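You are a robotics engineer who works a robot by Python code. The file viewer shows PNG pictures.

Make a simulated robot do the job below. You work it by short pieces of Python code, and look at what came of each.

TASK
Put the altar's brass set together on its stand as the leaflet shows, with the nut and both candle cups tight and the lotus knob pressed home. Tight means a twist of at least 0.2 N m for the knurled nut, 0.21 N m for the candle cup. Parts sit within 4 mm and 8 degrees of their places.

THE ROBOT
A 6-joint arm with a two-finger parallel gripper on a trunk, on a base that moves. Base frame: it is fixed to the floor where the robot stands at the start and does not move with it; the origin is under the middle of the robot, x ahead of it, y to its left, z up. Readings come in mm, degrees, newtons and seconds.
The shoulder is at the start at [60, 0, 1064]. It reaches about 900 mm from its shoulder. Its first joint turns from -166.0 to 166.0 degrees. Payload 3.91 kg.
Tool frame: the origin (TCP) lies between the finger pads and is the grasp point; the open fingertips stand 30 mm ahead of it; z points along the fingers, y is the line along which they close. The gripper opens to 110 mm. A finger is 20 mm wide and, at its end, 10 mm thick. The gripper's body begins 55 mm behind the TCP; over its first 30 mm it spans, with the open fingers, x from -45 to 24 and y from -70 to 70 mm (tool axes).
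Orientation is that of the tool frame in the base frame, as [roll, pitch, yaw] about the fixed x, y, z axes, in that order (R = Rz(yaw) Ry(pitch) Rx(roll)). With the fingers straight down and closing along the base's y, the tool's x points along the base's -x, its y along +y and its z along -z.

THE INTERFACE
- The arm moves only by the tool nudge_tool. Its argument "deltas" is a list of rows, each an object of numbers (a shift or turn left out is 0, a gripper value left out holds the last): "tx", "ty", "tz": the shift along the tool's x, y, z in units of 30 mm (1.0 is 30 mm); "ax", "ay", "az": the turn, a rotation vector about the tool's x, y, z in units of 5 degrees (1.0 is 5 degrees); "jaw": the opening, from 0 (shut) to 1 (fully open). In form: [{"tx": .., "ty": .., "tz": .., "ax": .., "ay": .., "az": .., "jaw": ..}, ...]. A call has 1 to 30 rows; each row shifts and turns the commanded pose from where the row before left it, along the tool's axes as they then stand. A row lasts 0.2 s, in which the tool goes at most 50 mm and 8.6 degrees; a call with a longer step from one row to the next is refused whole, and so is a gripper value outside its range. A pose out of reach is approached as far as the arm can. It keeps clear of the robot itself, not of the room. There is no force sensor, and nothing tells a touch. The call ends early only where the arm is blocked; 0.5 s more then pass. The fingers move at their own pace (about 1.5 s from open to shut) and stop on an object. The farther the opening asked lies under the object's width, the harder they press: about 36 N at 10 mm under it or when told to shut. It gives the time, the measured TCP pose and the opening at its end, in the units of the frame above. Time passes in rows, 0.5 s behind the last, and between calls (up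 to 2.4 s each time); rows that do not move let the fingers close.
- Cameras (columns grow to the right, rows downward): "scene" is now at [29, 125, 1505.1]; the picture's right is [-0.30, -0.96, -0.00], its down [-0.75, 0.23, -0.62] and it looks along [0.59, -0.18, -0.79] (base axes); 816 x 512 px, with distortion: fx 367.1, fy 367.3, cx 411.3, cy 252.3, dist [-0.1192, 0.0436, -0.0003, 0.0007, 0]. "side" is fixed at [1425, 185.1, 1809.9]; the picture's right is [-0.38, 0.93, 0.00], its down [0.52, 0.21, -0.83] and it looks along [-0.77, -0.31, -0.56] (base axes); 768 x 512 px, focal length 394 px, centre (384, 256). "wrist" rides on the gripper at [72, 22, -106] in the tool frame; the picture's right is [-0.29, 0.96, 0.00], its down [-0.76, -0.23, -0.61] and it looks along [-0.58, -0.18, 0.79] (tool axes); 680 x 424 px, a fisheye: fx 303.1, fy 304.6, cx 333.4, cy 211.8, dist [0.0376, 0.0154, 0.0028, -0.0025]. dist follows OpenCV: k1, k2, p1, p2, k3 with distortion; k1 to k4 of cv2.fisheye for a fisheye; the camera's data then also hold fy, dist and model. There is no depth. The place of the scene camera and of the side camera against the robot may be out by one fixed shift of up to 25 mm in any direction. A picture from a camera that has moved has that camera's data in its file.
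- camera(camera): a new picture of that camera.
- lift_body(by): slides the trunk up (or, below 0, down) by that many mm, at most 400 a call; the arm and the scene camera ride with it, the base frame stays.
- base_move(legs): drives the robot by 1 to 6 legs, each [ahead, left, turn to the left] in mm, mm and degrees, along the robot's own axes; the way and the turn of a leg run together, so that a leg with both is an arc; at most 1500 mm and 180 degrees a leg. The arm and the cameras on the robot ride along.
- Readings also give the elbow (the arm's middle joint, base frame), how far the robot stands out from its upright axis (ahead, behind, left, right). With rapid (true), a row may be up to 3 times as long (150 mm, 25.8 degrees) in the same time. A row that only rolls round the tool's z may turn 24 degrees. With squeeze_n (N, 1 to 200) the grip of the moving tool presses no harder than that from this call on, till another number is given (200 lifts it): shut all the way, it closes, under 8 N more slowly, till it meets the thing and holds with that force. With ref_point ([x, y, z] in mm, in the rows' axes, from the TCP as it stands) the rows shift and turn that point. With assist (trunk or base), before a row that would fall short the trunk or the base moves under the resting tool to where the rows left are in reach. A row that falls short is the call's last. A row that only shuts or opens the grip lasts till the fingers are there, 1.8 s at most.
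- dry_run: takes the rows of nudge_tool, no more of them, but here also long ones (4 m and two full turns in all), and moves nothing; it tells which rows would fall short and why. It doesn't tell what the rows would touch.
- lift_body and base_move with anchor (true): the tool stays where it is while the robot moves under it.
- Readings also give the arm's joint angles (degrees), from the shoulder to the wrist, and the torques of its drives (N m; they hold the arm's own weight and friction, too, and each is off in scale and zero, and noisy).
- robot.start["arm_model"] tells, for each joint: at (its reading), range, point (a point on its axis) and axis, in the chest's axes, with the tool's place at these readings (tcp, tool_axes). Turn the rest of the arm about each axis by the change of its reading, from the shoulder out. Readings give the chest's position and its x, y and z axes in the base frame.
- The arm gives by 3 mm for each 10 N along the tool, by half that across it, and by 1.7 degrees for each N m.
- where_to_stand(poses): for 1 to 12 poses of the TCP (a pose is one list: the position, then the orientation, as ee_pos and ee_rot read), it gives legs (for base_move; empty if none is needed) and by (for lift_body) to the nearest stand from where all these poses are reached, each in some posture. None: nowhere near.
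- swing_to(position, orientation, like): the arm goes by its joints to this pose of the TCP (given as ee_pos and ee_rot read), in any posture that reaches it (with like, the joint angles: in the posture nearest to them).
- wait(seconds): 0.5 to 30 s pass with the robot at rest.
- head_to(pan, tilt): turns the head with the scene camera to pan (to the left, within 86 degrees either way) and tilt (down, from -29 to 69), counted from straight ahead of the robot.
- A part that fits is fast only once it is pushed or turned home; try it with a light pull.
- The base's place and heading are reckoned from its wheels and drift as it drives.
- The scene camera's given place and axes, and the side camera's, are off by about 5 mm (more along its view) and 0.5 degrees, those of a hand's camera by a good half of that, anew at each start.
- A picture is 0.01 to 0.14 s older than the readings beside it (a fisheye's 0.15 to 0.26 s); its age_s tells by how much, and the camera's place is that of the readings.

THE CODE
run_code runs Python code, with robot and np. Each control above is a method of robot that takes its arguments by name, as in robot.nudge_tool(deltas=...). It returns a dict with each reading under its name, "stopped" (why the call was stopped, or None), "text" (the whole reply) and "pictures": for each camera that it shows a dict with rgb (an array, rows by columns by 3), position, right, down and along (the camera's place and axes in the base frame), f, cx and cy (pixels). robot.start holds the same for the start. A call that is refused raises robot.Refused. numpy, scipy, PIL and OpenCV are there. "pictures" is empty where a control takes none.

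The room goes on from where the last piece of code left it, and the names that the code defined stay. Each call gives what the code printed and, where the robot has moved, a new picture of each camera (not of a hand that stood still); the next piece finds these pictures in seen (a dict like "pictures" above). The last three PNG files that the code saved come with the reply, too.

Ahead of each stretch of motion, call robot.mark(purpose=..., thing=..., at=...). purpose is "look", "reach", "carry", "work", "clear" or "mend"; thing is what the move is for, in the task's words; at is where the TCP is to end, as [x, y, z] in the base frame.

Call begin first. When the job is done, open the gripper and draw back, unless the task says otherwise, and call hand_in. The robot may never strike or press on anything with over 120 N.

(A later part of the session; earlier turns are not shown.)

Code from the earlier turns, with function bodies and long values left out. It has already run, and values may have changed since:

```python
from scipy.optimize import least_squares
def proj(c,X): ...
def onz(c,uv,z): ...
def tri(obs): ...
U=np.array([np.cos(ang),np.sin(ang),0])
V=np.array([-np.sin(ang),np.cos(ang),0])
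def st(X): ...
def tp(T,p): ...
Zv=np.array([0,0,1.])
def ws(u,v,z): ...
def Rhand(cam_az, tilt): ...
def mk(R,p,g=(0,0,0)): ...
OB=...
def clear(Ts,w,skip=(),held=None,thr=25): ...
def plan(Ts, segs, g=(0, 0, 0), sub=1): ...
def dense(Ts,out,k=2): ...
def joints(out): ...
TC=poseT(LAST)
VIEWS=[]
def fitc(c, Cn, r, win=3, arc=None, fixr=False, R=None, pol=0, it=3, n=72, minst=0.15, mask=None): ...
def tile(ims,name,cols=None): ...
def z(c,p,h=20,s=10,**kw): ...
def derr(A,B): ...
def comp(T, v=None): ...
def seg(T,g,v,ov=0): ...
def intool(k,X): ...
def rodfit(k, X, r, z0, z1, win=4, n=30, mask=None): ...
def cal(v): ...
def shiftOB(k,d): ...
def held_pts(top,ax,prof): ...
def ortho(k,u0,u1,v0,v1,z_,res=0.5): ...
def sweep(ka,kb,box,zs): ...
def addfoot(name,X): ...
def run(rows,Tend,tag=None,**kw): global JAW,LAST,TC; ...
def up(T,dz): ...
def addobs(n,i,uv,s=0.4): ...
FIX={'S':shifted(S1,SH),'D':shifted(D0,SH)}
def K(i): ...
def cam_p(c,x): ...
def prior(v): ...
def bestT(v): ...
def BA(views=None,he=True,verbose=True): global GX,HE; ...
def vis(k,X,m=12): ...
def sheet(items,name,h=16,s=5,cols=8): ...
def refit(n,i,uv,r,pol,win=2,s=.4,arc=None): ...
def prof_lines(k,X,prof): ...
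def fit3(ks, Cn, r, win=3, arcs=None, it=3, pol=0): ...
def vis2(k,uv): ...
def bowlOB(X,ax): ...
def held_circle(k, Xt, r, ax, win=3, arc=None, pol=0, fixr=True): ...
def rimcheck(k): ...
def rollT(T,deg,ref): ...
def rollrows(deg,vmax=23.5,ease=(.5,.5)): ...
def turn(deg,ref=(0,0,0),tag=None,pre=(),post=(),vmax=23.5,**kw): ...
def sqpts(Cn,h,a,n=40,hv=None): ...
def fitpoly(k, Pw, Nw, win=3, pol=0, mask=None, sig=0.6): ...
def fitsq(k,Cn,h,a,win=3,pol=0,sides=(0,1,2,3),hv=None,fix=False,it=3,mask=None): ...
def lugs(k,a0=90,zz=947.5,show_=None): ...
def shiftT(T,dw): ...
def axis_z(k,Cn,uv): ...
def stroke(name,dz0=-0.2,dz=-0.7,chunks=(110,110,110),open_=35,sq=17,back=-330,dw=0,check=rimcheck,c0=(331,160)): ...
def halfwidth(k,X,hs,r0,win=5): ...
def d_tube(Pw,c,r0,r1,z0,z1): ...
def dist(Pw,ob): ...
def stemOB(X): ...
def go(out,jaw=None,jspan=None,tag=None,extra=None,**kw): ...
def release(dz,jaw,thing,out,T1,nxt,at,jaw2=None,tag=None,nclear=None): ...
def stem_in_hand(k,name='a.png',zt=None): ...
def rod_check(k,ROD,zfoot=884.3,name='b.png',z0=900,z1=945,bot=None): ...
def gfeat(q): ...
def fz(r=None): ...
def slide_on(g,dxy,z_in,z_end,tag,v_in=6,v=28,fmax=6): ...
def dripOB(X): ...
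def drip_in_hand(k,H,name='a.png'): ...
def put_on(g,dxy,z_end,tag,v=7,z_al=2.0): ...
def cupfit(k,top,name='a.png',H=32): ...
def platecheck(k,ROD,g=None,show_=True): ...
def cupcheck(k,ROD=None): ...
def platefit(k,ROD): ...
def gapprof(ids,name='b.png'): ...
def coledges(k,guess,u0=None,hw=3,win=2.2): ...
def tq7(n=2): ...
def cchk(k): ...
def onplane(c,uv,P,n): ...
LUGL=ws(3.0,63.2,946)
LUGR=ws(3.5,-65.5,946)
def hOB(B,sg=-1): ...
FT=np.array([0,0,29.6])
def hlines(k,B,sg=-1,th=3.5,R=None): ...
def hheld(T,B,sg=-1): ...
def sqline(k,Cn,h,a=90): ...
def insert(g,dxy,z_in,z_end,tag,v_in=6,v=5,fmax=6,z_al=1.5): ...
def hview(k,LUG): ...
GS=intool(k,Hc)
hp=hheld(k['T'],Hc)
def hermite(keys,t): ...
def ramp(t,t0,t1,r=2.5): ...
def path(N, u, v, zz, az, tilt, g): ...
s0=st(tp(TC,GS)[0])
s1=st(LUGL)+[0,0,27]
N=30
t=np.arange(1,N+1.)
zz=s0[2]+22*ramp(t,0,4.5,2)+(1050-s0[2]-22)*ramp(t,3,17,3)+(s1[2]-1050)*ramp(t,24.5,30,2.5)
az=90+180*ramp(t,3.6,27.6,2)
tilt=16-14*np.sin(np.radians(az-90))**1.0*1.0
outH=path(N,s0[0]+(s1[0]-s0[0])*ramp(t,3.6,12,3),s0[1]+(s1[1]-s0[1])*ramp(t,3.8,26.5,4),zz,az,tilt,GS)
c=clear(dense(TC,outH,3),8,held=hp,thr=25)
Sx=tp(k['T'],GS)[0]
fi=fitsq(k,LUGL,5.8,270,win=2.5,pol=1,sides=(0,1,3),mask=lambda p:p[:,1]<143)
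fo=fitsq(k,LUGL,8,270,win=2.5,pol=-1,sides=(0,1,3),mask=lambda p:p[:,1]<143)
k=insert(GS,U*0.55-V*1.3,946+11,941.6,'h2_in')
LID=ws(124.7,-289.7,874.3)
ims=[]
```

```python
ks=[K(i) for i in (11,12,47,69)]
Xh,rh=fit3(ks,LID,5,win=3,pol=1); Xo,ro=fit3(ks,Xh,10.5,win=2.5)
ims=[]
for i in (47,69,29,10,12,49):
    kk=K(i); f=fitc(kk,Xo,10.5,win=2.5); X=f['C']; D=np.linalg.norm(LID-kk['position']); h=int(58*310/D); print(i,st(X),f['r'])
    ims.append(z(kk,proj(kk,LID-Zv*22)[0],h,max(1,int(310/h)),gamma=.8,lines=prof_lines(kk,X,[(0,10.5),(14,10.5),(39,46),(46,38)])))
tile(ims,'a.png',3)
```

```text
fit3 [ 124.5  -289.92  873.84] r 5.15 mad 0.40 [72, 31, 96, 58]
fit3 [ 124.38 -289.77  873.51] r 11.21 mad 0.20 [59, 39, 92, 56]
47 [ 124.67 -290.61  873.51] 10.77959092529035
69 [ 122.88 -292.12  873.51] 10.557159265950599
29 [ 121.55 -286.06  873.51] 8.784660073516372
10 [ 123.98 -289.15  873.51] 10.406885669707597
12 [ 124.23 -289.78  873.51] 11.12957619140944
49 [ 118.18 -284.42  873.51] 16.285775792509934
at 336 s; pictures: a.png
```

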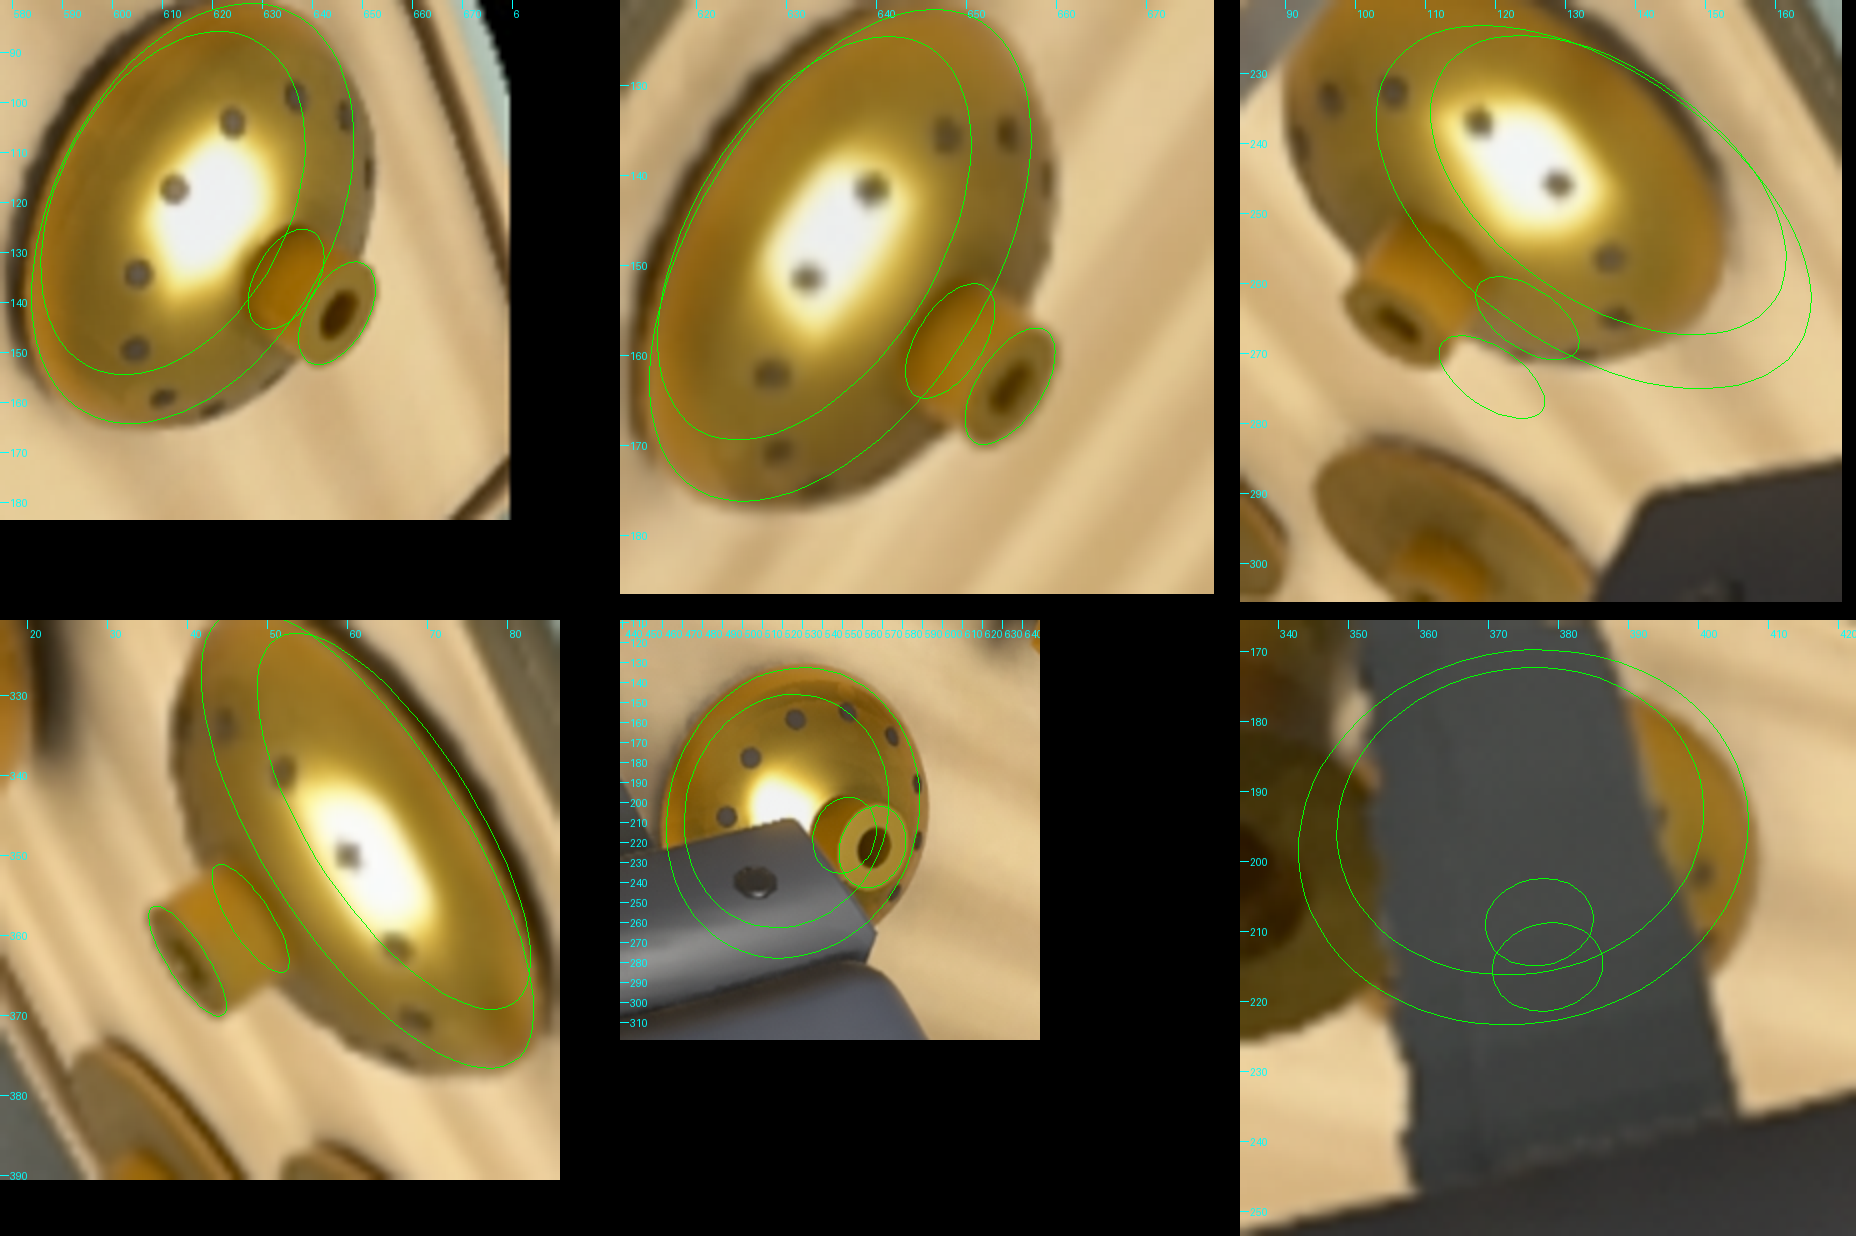

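```python
LID=ws(124.4,-289.9,873.7); GL=np.array([0,0,17.6])
T1=shiftT(TC,Zv*2.5+V*0.4); p0=tp(T1,FT)[0]
RL=Rhand(225,0); pre=LID+Zv*14
b=p0-T1[:3,2]*70
outH=plan(T1,[(b,None,26,0),(pre*[1,1,0]+Zv*b[2],RL,42,1.4),(pre,None,34,5.0)],FT)
c=clear(dense(T1,outH,3),24,thr=25); print(len(outH),c); print(clear(dense(outH[8],outH[9:],3),38,thr=25)); print(joints(outH))
for T in outH: print(st(tp(T,FT)[0]))
```

```text
19 {('fing', 'bowlC'): (14.6, 0), ('fing', 'hL'): (5.9, 0), ('body', 'cupL'): (16.7, 0), ('fing', 'lid'): (12.3, 56)}
{('fing', 'lid'): (14.1, 29)}
('qmin', array([-21.39,  35.91,   0.  ,  36.07, -15.73,  71.76, -69.65]), 'qmax', array([ 23.26,  66.9 ,   0.  ,  75.12,   0.09,  83.04, -64.04]), 'end', array([ 23.26,  66.9 ,   0.  ,  37.12,   0.09,  75.99, -67.93]), 'step', array([5.04, 5.49, 0.  , 4.9 , 1.61, 3.22, 0.9 ]))
[  3.58  68.15 970.14]
[  3.58  71.78 982.83]
[   3.58   77.75 1003.62]
[   3.58   82.95 1021.76]
[   5.25   80.51 1031.44]
[  11.24   62.37 1033.2 ]
[  21.52   30.37 1033.2 ]
[  33.34   -6.42 1033.2 ]
[  45.15  -43.2  1033.2 ]
[  56.97  -79.98 1033.2 ]
[  68.78 -116.77 1033.2 ]
[  80.6  -153.55 1032.41]
[  92.42 -190.34 1022.4 ]
[ 104.23 -227.12 1000.88]
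[ 115.12 -261.03  970.3 ]
[ 121.93 -282.22  939.03]
[ 124.39 -289.87  910.72]
[ 124.4  -289.9   893.45]
[ 124.4 -289.9  887.7]
at 336 s; pictures: none, as the robot has not moved
```

```python
k=release(2.5,24,'handle',outH,T1,'lid',mk(RL,LID,GL)[:3,3],jaw2=38,nclear=6,tag='lid_pre')
f1=fitc(k,LID,11,win=4);f2=fitc(k,LID,5,win=4,pol=1); f3=fitc(k,LID-Zv*37,47,win=4,arc=[(170,10)])
for f,n in((f1,'top'),(f2,'hole'),(f3,'rim')): print(n,intool(k,f['C']),st(f['C']),'r %.2f mad %.2f n %d'%(f['r'],f['mad'],f['n']),f['uv'].round(1))
print(derr(k['T'],TC))
tile([z(k,proj(k,LID-Zv*20)[0],90,5,lines=[f1['line'],f2['line'],f3['line']],gamma=.8)],'a.png')
```

```text
t 337.1 stopped None w 24.0 err ([-2.81, 1.5, -1.87], [-0.3, 0.1, 0.17]) q [-20.2, 39.8, 0.0, 75.9, -16.0, 70.9, -63.5] tq [0.34, -16.96, 0.08, -6.39, -0.11, 0.09, 0.11] chest [186.0, -84.6, 1062.1]
t 342.0 stopped None w 37.6 err ([0.64, 2.47, -0.7], [-0.14, -0.14, 0.3]) q [22.9, 66.4, 0.0, 38.2, 0.0, 75.1, -67.9] tq [0.6, -24.27, 0.05, -7.06, 0.16, -0.07, 0.15] chest [186.3, -86.1, 1063.0]
 view 104 lid_pre cam-cmd ([0.13, 2.7, -0.29], [-0.03, -0.2, 0.34])
top [ 1.88 -0.17 43.78] [ 123.82 -290.66  873.7 ] r 11.16 mad 0.06 n 71 [330.  150.5]
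hole [ 1.92 -0.2  43.78] [ 123.8  -290.71  873.7 ] r 5.10 mad 0.06 n 72 [329.9 150.5]
rim [ 2.4   0.06 80.78] [ 123.4  -290.92  836.7 ] r 46.59 mad 0.08 n 39 [330.7 124.9]
([0.49, 0.76, 0.18], [-0.08, -0.17, 0.32])
at 342 s; pictures: scene, wrist, side, a.png
```

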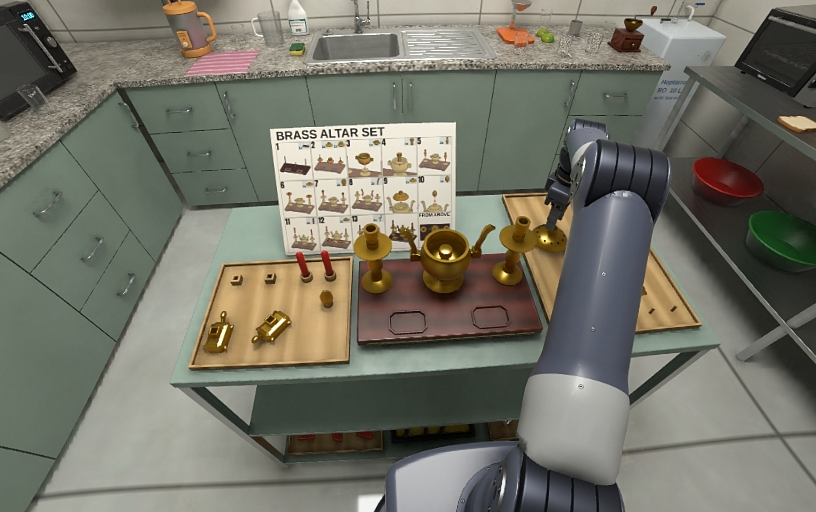

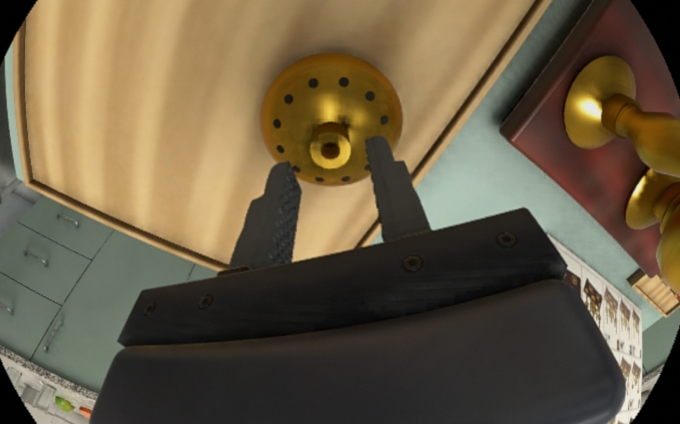

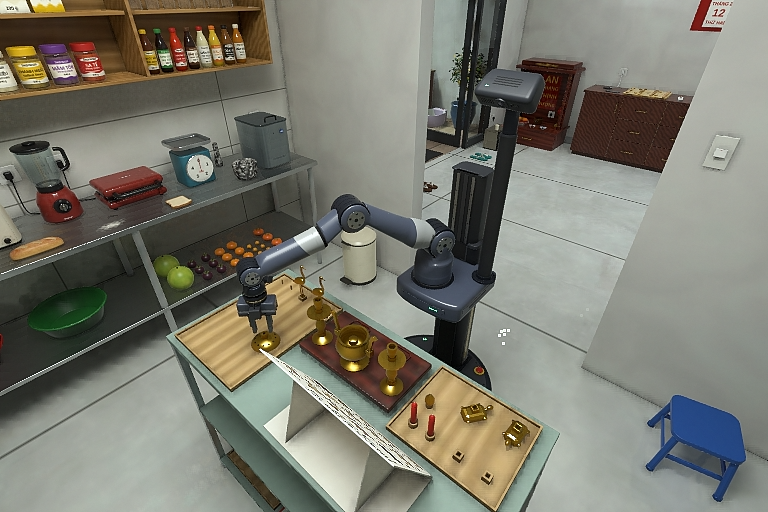

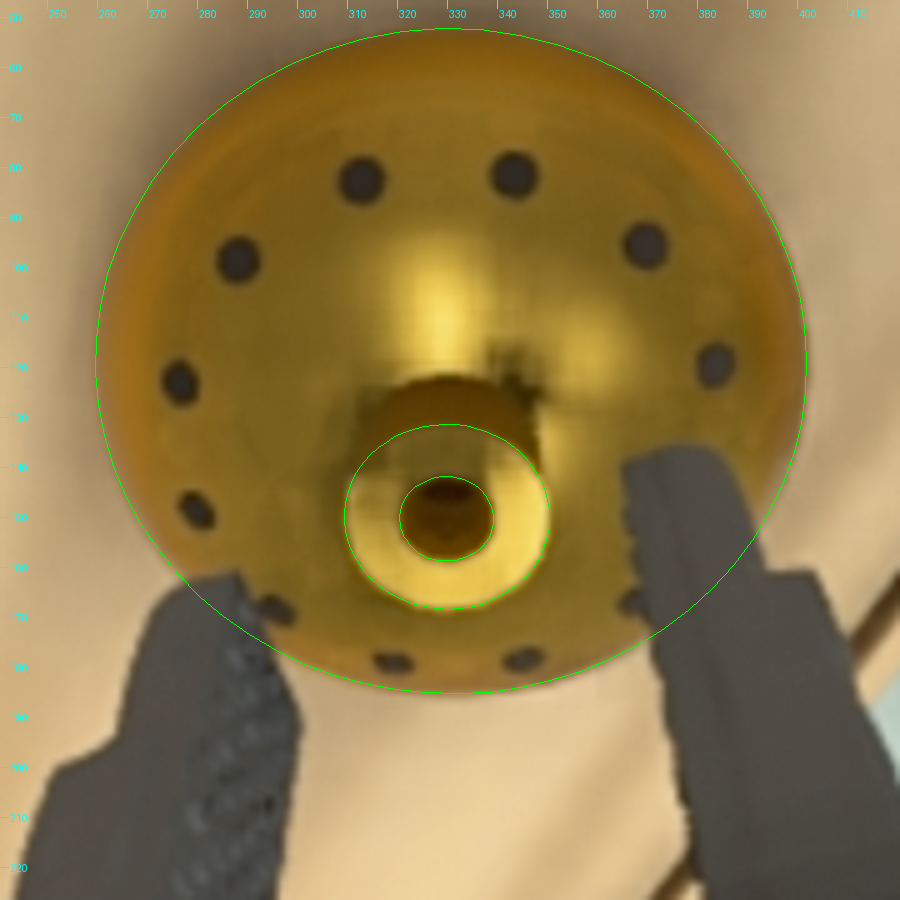

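```python
GL=np.array([0,0,18.0]); off=k['T'][:3,3]-TC[:3,3]
tgt=f1['C']-off*[1,1,0]*0.8
k=go(plan(TC,[(tgt,None,12,0)],GL),extra=[{},{'jaw':0},{}],tag='lid_grip'); print(fz())
top=onz(k,(330.5,176),873.7)
f1=fitc(k,top,11.1,win=4,arc=[(40,140),(215,320)]);f2=fitc(k,top,5.1,win=4,pol=1); f3=fitc(k,top-Zv*37,46.6,win=4,arc=[(170,10)])
for f,n in((f1,'top'),(f2,'hole'),(f3,'rim')): print(n,intool(k,f['C']),st(f['C']),'r %.2f mad %.2f n %d'%(f['r'],f['mad'],f['n']),f['uv'].round(1))
print(derr(k['T'],TC))
tile([z(k,proj(k,top-Zv*20)[0],95,5,lines=[f1['line'],f2['line'],f3['line']],gamma=.8)],'a.png')
```

```text
t 344.6 stopped None w 20.0 err ([0.75, 1.98, -0.2], [-0.07, 0.07, 0.2]) q [23.0, 68.4, 0.0, 38.9, -0.1, 72.6, -67.9] tq [0.65, -23.61, 0.08, -7.21, 0.2, -0.17, 0.01] chest [186.3, -86.1, 1063.0]
 view 105 lid_grip cam-cmd ([1.25, 3.49, 0.29], [-0.05, -0.1, 0.19])
1.4
top [ 0.55 -0.18 18.43] [ 123.94 -290.98  873.7 ] r 11.05 mad 0.10 n 37 [330.2 176.5]
hole [ 0.52 -0.17 18.43] [ 123.95 -290.95  873.7 ] r 5.22 mad 0.06 n 65 [330.3 176.5]
rim [ 1.33  0.15 55.43] [ 123.16 -291.34  836.7 ] r 46.54 mad 0.06 n 39 [331.  142.4]
([0.76, 0.82, 0.42], [-0.06, -0.02, 0.2])
at 345 s; pictures: scene, wrist, side, a.png
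```

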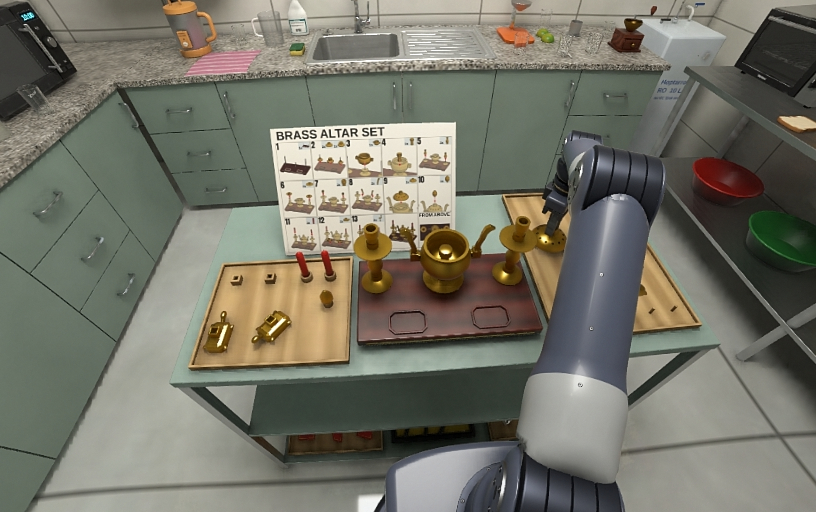

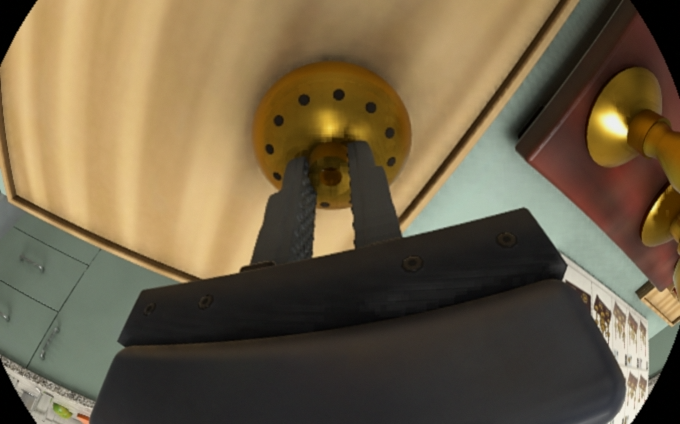

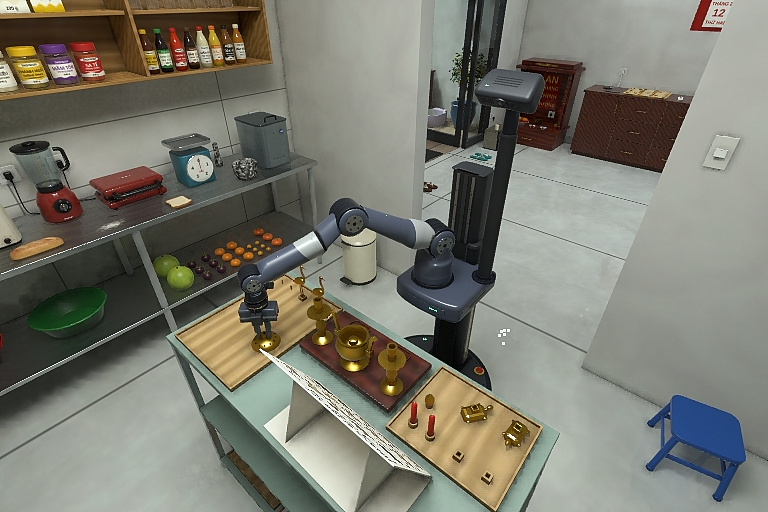

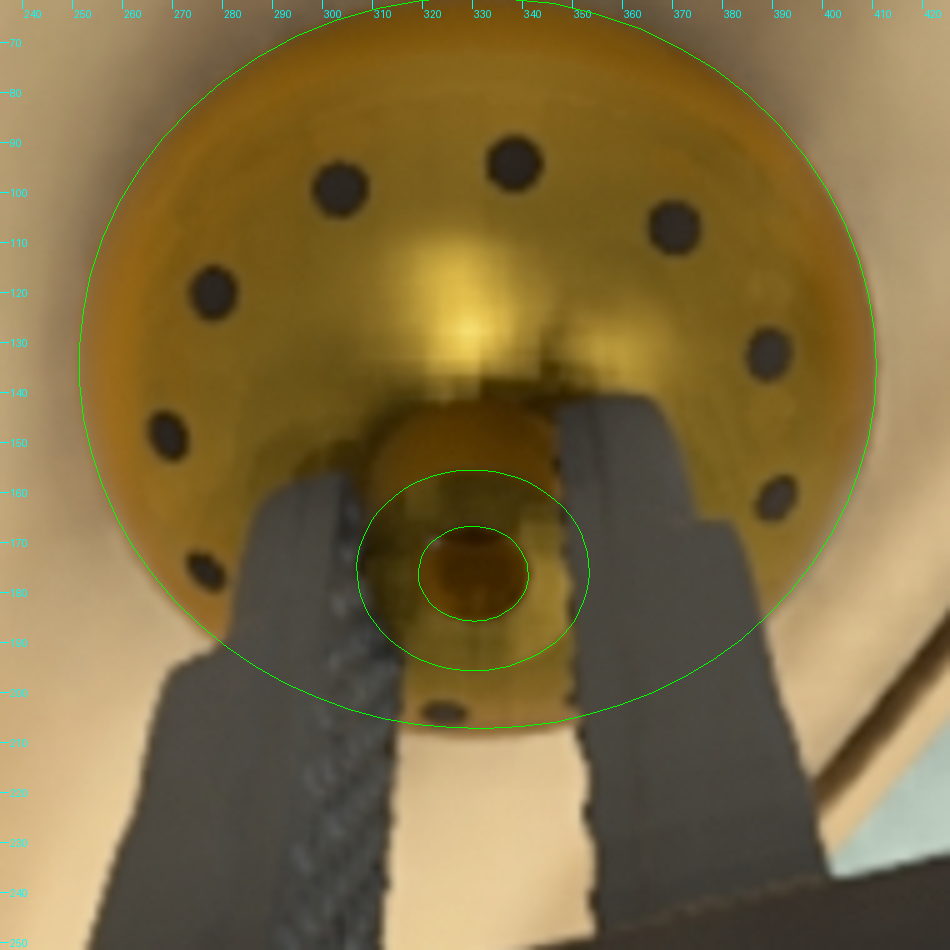

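```python
GLB=np.array([0.55,-0.1,64.1]); OB.pop('lid',None)
hp=held_pts(np.array([0.55,-0.1,18.4]),np.array([0,0,-1.]),[(0,11),(14,11),(20,30),(30,43),(39,47),(45.7,39)])
p0=tp(TC,GLB)[0]; BOWL=ws(3.0,-1.1,963.2); over=BOWL+Zv*24
RL2=Rhand(190,0)
outH=plan(TC,[(p0*[1,1,0]+Zv*1038,None,36,0),(over*[1,1,0]+Zv*1038,RL2,36,3.6),(over,None,18,2.4)],GLB)
c=clear(dense(TC,outH,3),20,held=hp,thr=25); print(len(outH),c); print(joints(outH))
for T in outH: print(st(tp(T,GLB)[0]))
assert min(v[0] for kk,v in c.items() if kk[1] not in('table',))>9
robot.mark(purpose='carry',thing='lid',at=mk(RL2,BOWL-Zv*6.5,GLB)[:3,3].tolist())
k=go(outH,tag='lid_over',extra=[{},{}]); print(fz())
top=tp(k['T'],[0.55,-0.1,18.4])[0]
f2=fitc(k,top,5.1,win=4,pol=1); f3=fitc(k,top-Zv*37,46.6,win=4,arc=[(170,10)]); f4=fitc(k,BOWL,46,win=3,arc=[(215,325)],fixr=True)
for f,n in((f2,'hole'),(f3,'rim'),(f4,'bowl')): print(n,intool(k,f['C']),st(f['C']),'r %.2f mad %.2f n %d'%(f['r'],f['mad'],f['n']),f['uv'].round(1))
print(derr(k['T'],TC))
tile([z(k,(331,130),110,4,lines=[f2['line'],f3['line'],f4['line'],sqline(k,LUGL,8),sqline(k,LUGR,8)],gamma=.8),z(k,(331,130),110,4,gamma=.8)],'a.png')
```

```text
19 {('held', 'table'): (3.0, 0), ('held', 'cupR'): (18.7, 32), ('held', 'hR'): (21.2, 56), ('held', 'hL'): (21.0, 56), ('held', 'bowlC'): (23.8, 56)}
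('qmin', array([ -4.62,  28.9 ,   0.  ,  28.28,   0.01,  71.65, -67.97]), 'qmax', array([23.31, 67.88,  0.  , 77.37,  0.04, 93.98, -5.03]), 'end', array([-4.62, 30.92,  0.  , 77.37,  0.01, 71.65, -5.03]), 'step', array([3.72, 5.29, 0.  , 7.53, 0.14, 4.96, 7.64]))
[ 123.11 -291.72  834.73]
[ 123.11 -291.72  856.1 ]
[ 123.11 -291.72  890.04]
[ 123.11 -291.72  925.86]
[ 122.96 -291.37  961.67]
[ 118.98 -281.75  997.37]
[ 109.56 -258.95 1024.28]
[  96.1  -226.37 1036.93]
[  82.42 -193.27 1038.  ]
[  68.74 -160.18 1038.  ]
[  55.06 -127.08 1038.  ]
[  41.38  -93.98 1038.  ]
[  27.71  -60.88 1038.  ]
[  14.58  -29.12 1037.56]
[   6.07   -8.54 1031.51]
[   3.01   -1.13 1018.33]
[   3.     -1.1  1001.45]
[  3.    -1.1  990.76]
[  3.   -1.1 987.2]
t 349.9 stopped None w 20.0 err ([-1.73, 3.8, -1.7], [-0.13, 0.18, 0.4]) q [-5.0, 31.1, 0.0, 77.6, -0.2, 71.5, -4.9] tq [1.17, -17.41, -0.04, -8.24, 0.18, 0.08, 0.05] chest [185.7, -85.2, 1063.6]
 view 106 lid_over cam-cmd ([-0.77, 3.93, -1.23], [-0.31, 0.06, 0.37])
-4.0
hole [ 0.58 -0.18 18.4 ] [   2.7     0.07 1032.65] r 5.13 mad 0.10 n 72 [330.2 176.5]
rim [ 1.59  0.06 55.4 ] [  1.59  -0.02 995.65] r 46.74 mad 0.11 n 35 [330.7 142. ]
bowl [ 0.19 -2.82 87.86] [  3.41  -2.72 963.2 ] r 46.00 mad 0.09 n 19 [327.7 125.2]
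([-0.25, 1.33, -0.25], [-0.22, 0.12, 0.39])
at 350 s; pictures: scene, wrist, side, a.png
```

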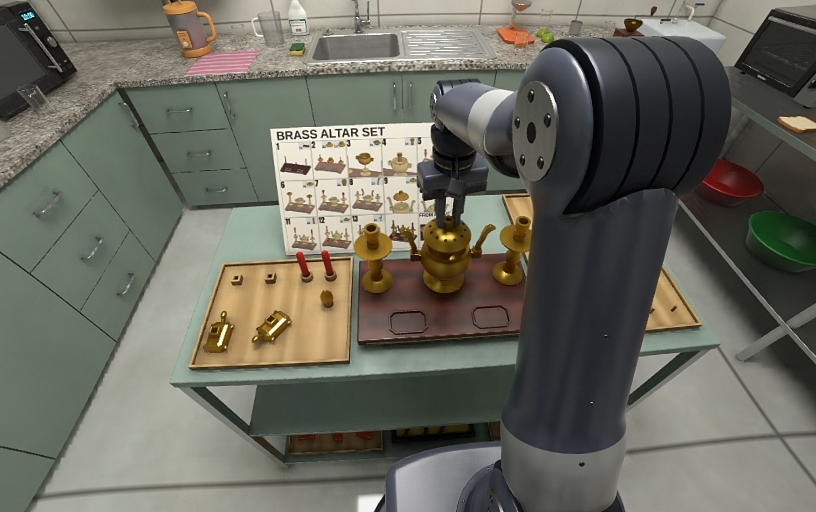

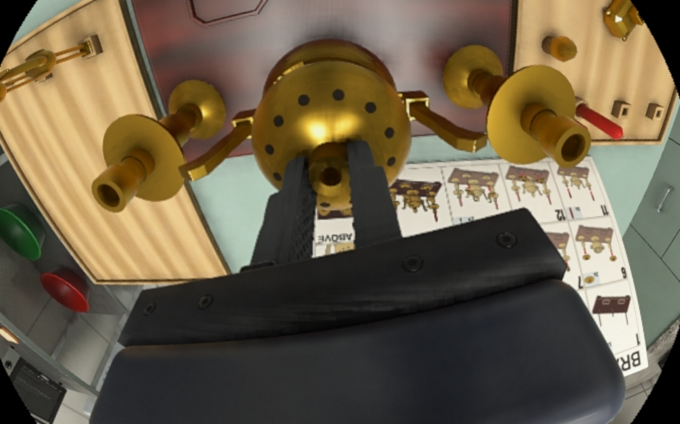

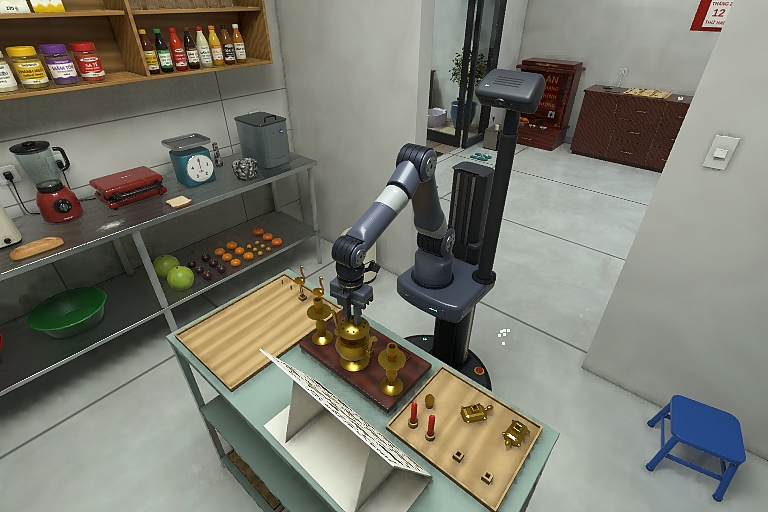

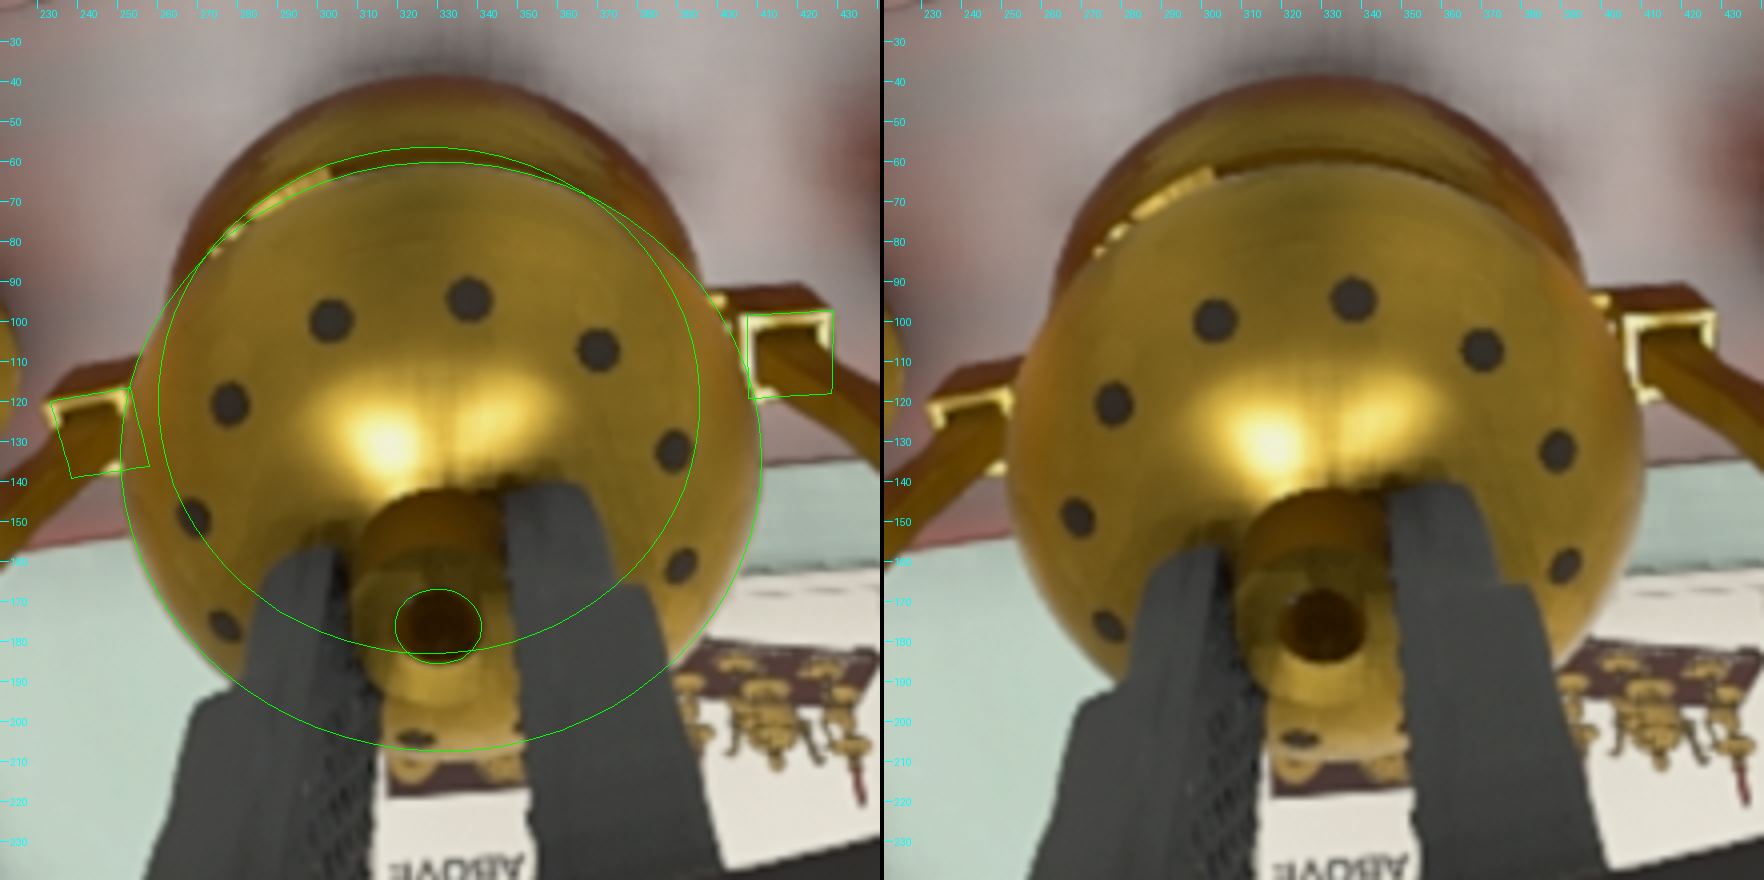

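```python
fl=fitsq(k,LUGL,8,0,win=2.5,pol=-1,sides=(1,2,3)); fr=fitsq(k,LUGR,8,0,win=2.5,pol=-1,sides=(1,2,3),mask=lambda p:p[:,1]<126)
print(st(fl['C']),fl['r'],st(fr['C']),fr['r'])
k=insert(GLB,U*0.5-V*1.9,960.0,955.0,'lid_on',v_in=9,v=3.5,fmax=7)
top=tp(k['T'],[0.55,-0.1,18.4])[0]
f2=fitc(k,top,5.1,win=4,pol=1); f3=fitc(k,top-Zv*37,46.6,win=4,arc=[(170,10)])
for f,n in((f2,'hole'),(f3,'rim')): print(n,intool(k,f['C']),st(f['C']),'r %.2f mad %.2f n %d'%(f['r'],f['mad'],f['n']),f['uv'].round(1))
print(derr(k['T'],TC))
def fixcams():
    sc=robot.camera(camera='scene')['pictures']['scene']; sd=robot.camera(camera='side')['pictures']['side']
    return dict(FIX['S'],rgb=sc['rgb']),dict(FIX['D'],rgb=sd['rgb'])
S_,D_=fixcams()
tile([z(k,(331,130),110,3,lines=[f2['line'],f3['line']],gamma=.8),z(S_,(446,248),41,8,gamma=.8),z(D_,(353,340),33,10,gamma=.8)],'a.png')
```

```text
[  3.07  62.15 946.  ] 8.234951809505692 [  3.03 -66.75 946.  ] 7.905861429051321
t 351.6 stopped None w 20.0 err ([-0.84, 1.74, -0.5], [-0.13, 0.18, 0.4]) q [-4.6, 33.0, 0.0, 79.6, -0.3, 67.6, -5.2] tq [0.58, -16.92, -0.04, -8.08, 0.16, 0.02, 0.12] chest [185.7, -85.2, 1063.6]
Fz -4.0 -2.3
t 352.5 stopped None w 20.0 err ([-0.34, 0.85, -1.1], [-0.02, 0.1, 0.2]) q [-4.5, 33.3, 0.0, 79.9, 0.0, 66.8, -5.4] tq [0.61, -15.31, -0.01, -6.3, 0.07, 0.02, 0.15] chest [185.5, -85.1, 1063.7]
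 view 107 lid_on cam-cmd ([-0.33, 3.06, 0.68], [-0.02, 0.02, 0.37])
Fz 1.3
hole [ 0.54 -0.16 18.4 ] [   3.67   -2.6  1001.01] r 5.11 mad 0.11 n 72 [330.3 176.5]
rim [ 1.55  0.16 55.4 ] [  2.58  -2.47 964.01] r 46.68 mad 0.16 n 37 [330.9 142. ]
([0.16, 0.47, 0.31], [-0.02, 0.06, 0.28])
at 353 s; pictures: scene, wrist, side, a.png
```

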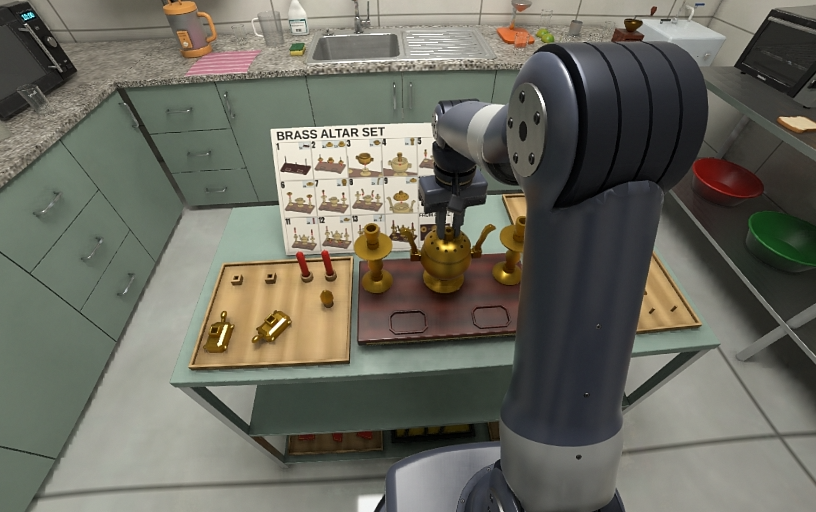

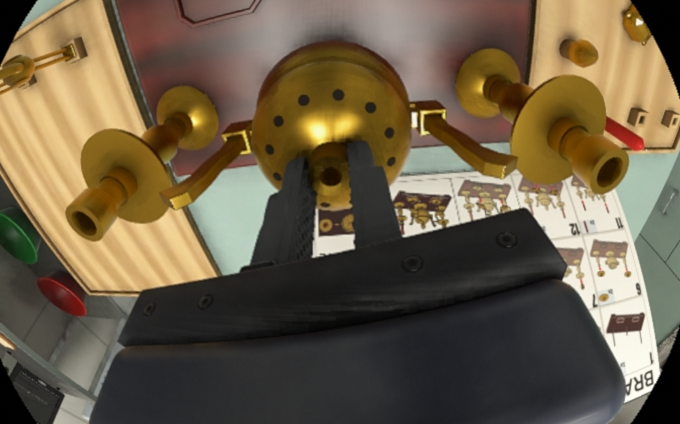

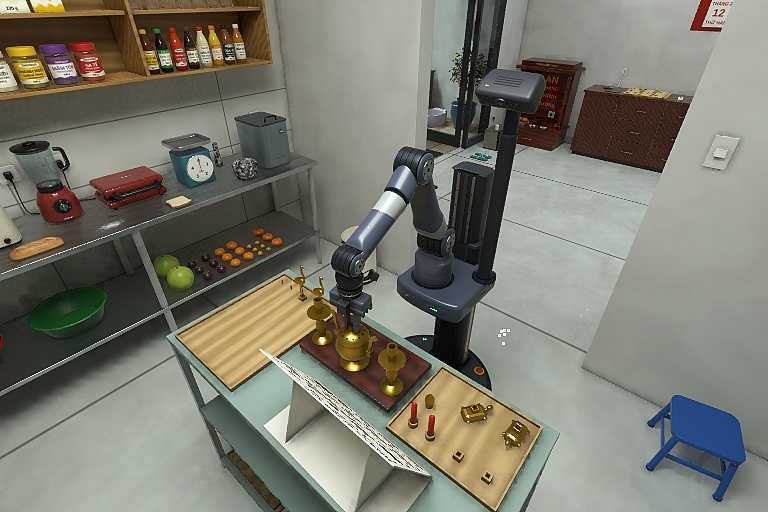

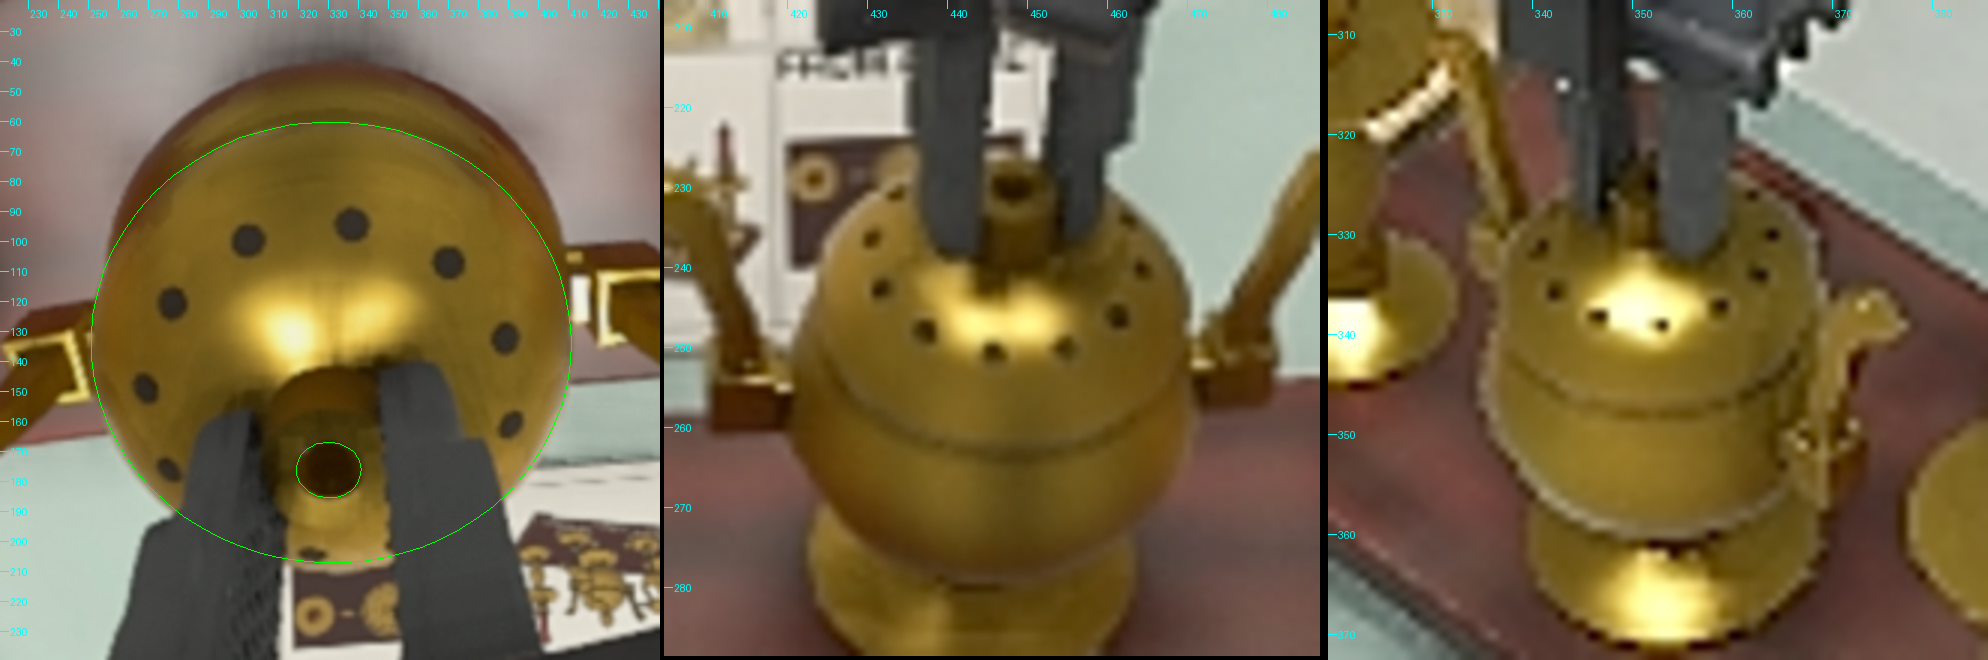

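```python
OB['lidC']=[('cyl',BOWL*[1,1,0],47,963,972),('cyl',BOWL*[1,1,0],36,963,984),('cyl',BOWL*[1,1,0],11,963,1001)]
KN=ws(-32.8,254.6,873.6)
L=[]
for i in range(len(VIEWS)):
    kk=K(i); p=proj(kk,KN-Zv*20)[0]; D=np.linalg.norm(KN-kk['position'])
    if 15<p[0]<665 and 12<p[1]<410 and vis2(kk,p) and D<400:
        d=KN-kk['position']; L.append((i,round(D),round(np.degrees(np.arcsin(-d[2]/D)))))
print(L)
ims=[]
for i in (22,23,63,80,10,107):
    kk=K(i); D=np.linalg.norm(KN-Zv*20-kk['position']); h=int(30*310/D); ims.append(z(kk,proj(kk,KN-Zv*22)[0],h,max(1,int(300/h)),gamma=.7,lines=prof_lines(kk,KN,[(0,2),(20,13),(46,7)])))
tile(ims,'a.png',3)
```

```text
[(8, 349, 66), (9, 296, 72), (10, 184, 61), (22, 206, 60), (23, 161, 49), (24, 386, 38), (25, 372, 34), (26, 368, 34), (27, 366, 33), (28, 366, 33), (29, 313, 39), (30, 313, 39), (31, 340, 36), (32, 365, 32), (33, 311, 39), (34, 339, 35), (35, 365, 32), (38, 338, 35), (39, 364, 32), (42, 337, 35), (43, 364, 32), (52, 340, 66), (53, 236, 55), (62, 154, 87), (63, 106, 85), (64, 343, 61), (65, 314, 58), (66, 312, 58), (67, 296, 63), (68, 311, 58), (69, 295, 63), (70, 311, 58), (71, 295, 63), (72, 310, 58), (73, 288, 65), (74, 294, 63), (75, 309, 58), (76, 300, 61), (77, 290, 64), (78, 279, 70), (80, 255, 33), (106, 375, 49), (107, 354, 45)]
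at 353 s; pictures: a.png
```

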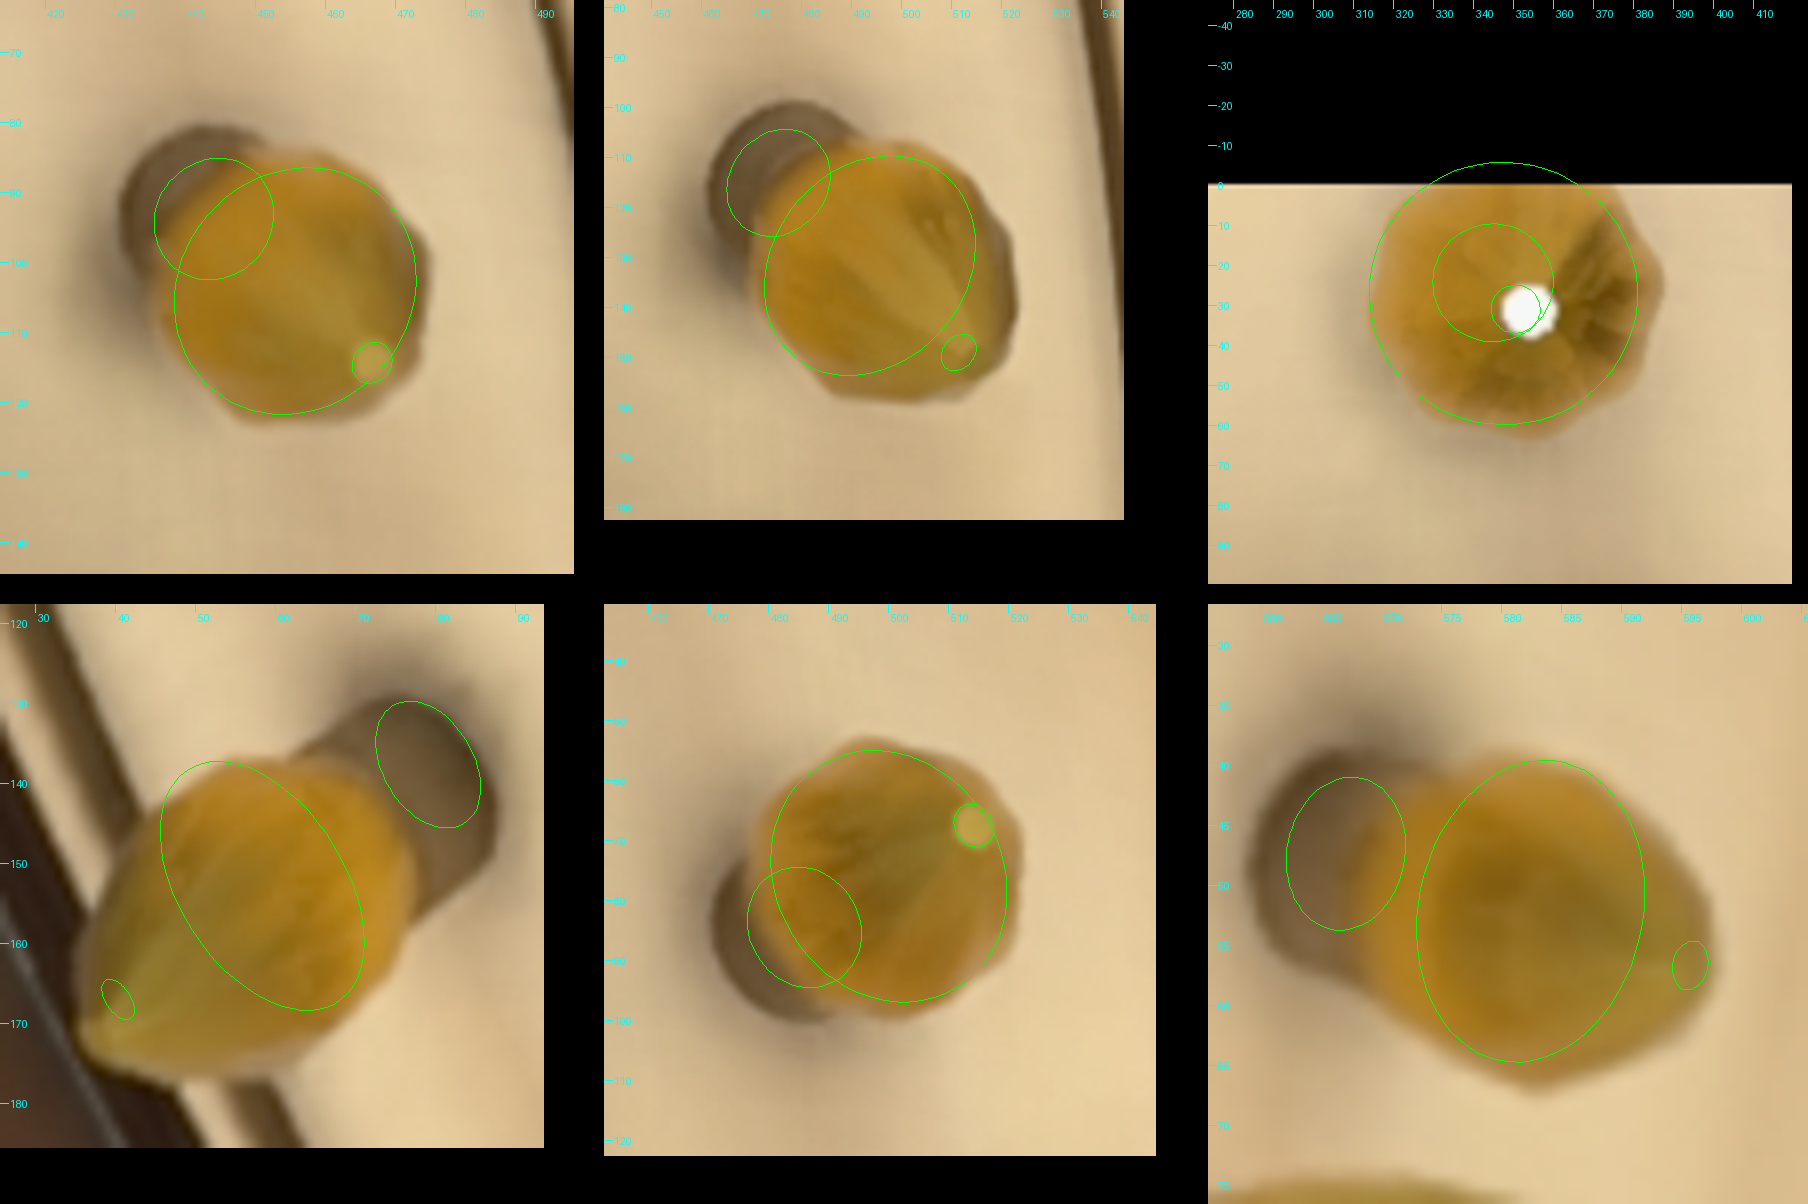

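```python
kk=K(63)
P=[st(onz(kk,uv,856))[:2] for uv in ((387.5,25),(381,52),(357,63.5),(329,56),(313.5,30),(375,-1))]
P=np.array(P); s=least_squares(lambda x:np.linalg.norm(P-x[:2],axis=1)-x[2],[-33,254,14]); print(s.x,np.degrees(np.arctan2(*(P-s.x[:2]).T[::-1])).round(0))
obs=[(K(22),(466.5,114)),(K(23),(511.5,149)),(K(63),(354,31.5)),(K(10),(514,67.5)),(K(62),(350,19))]
X,res=tri(obs); print(st(X),res)
KN=X.copy()
tile([z(K(62),(348,22),30,12,gamma=.7)],'a.png')
```

```text
[-33.15 253.26  14.25] [ -93. -137.  180.  132.   83.  -46.]
[-32.77 254.11 873.43] [0.5, 0.4, 0.7, 0.4, 0.8]
at 353 s; pictures: a.png
```

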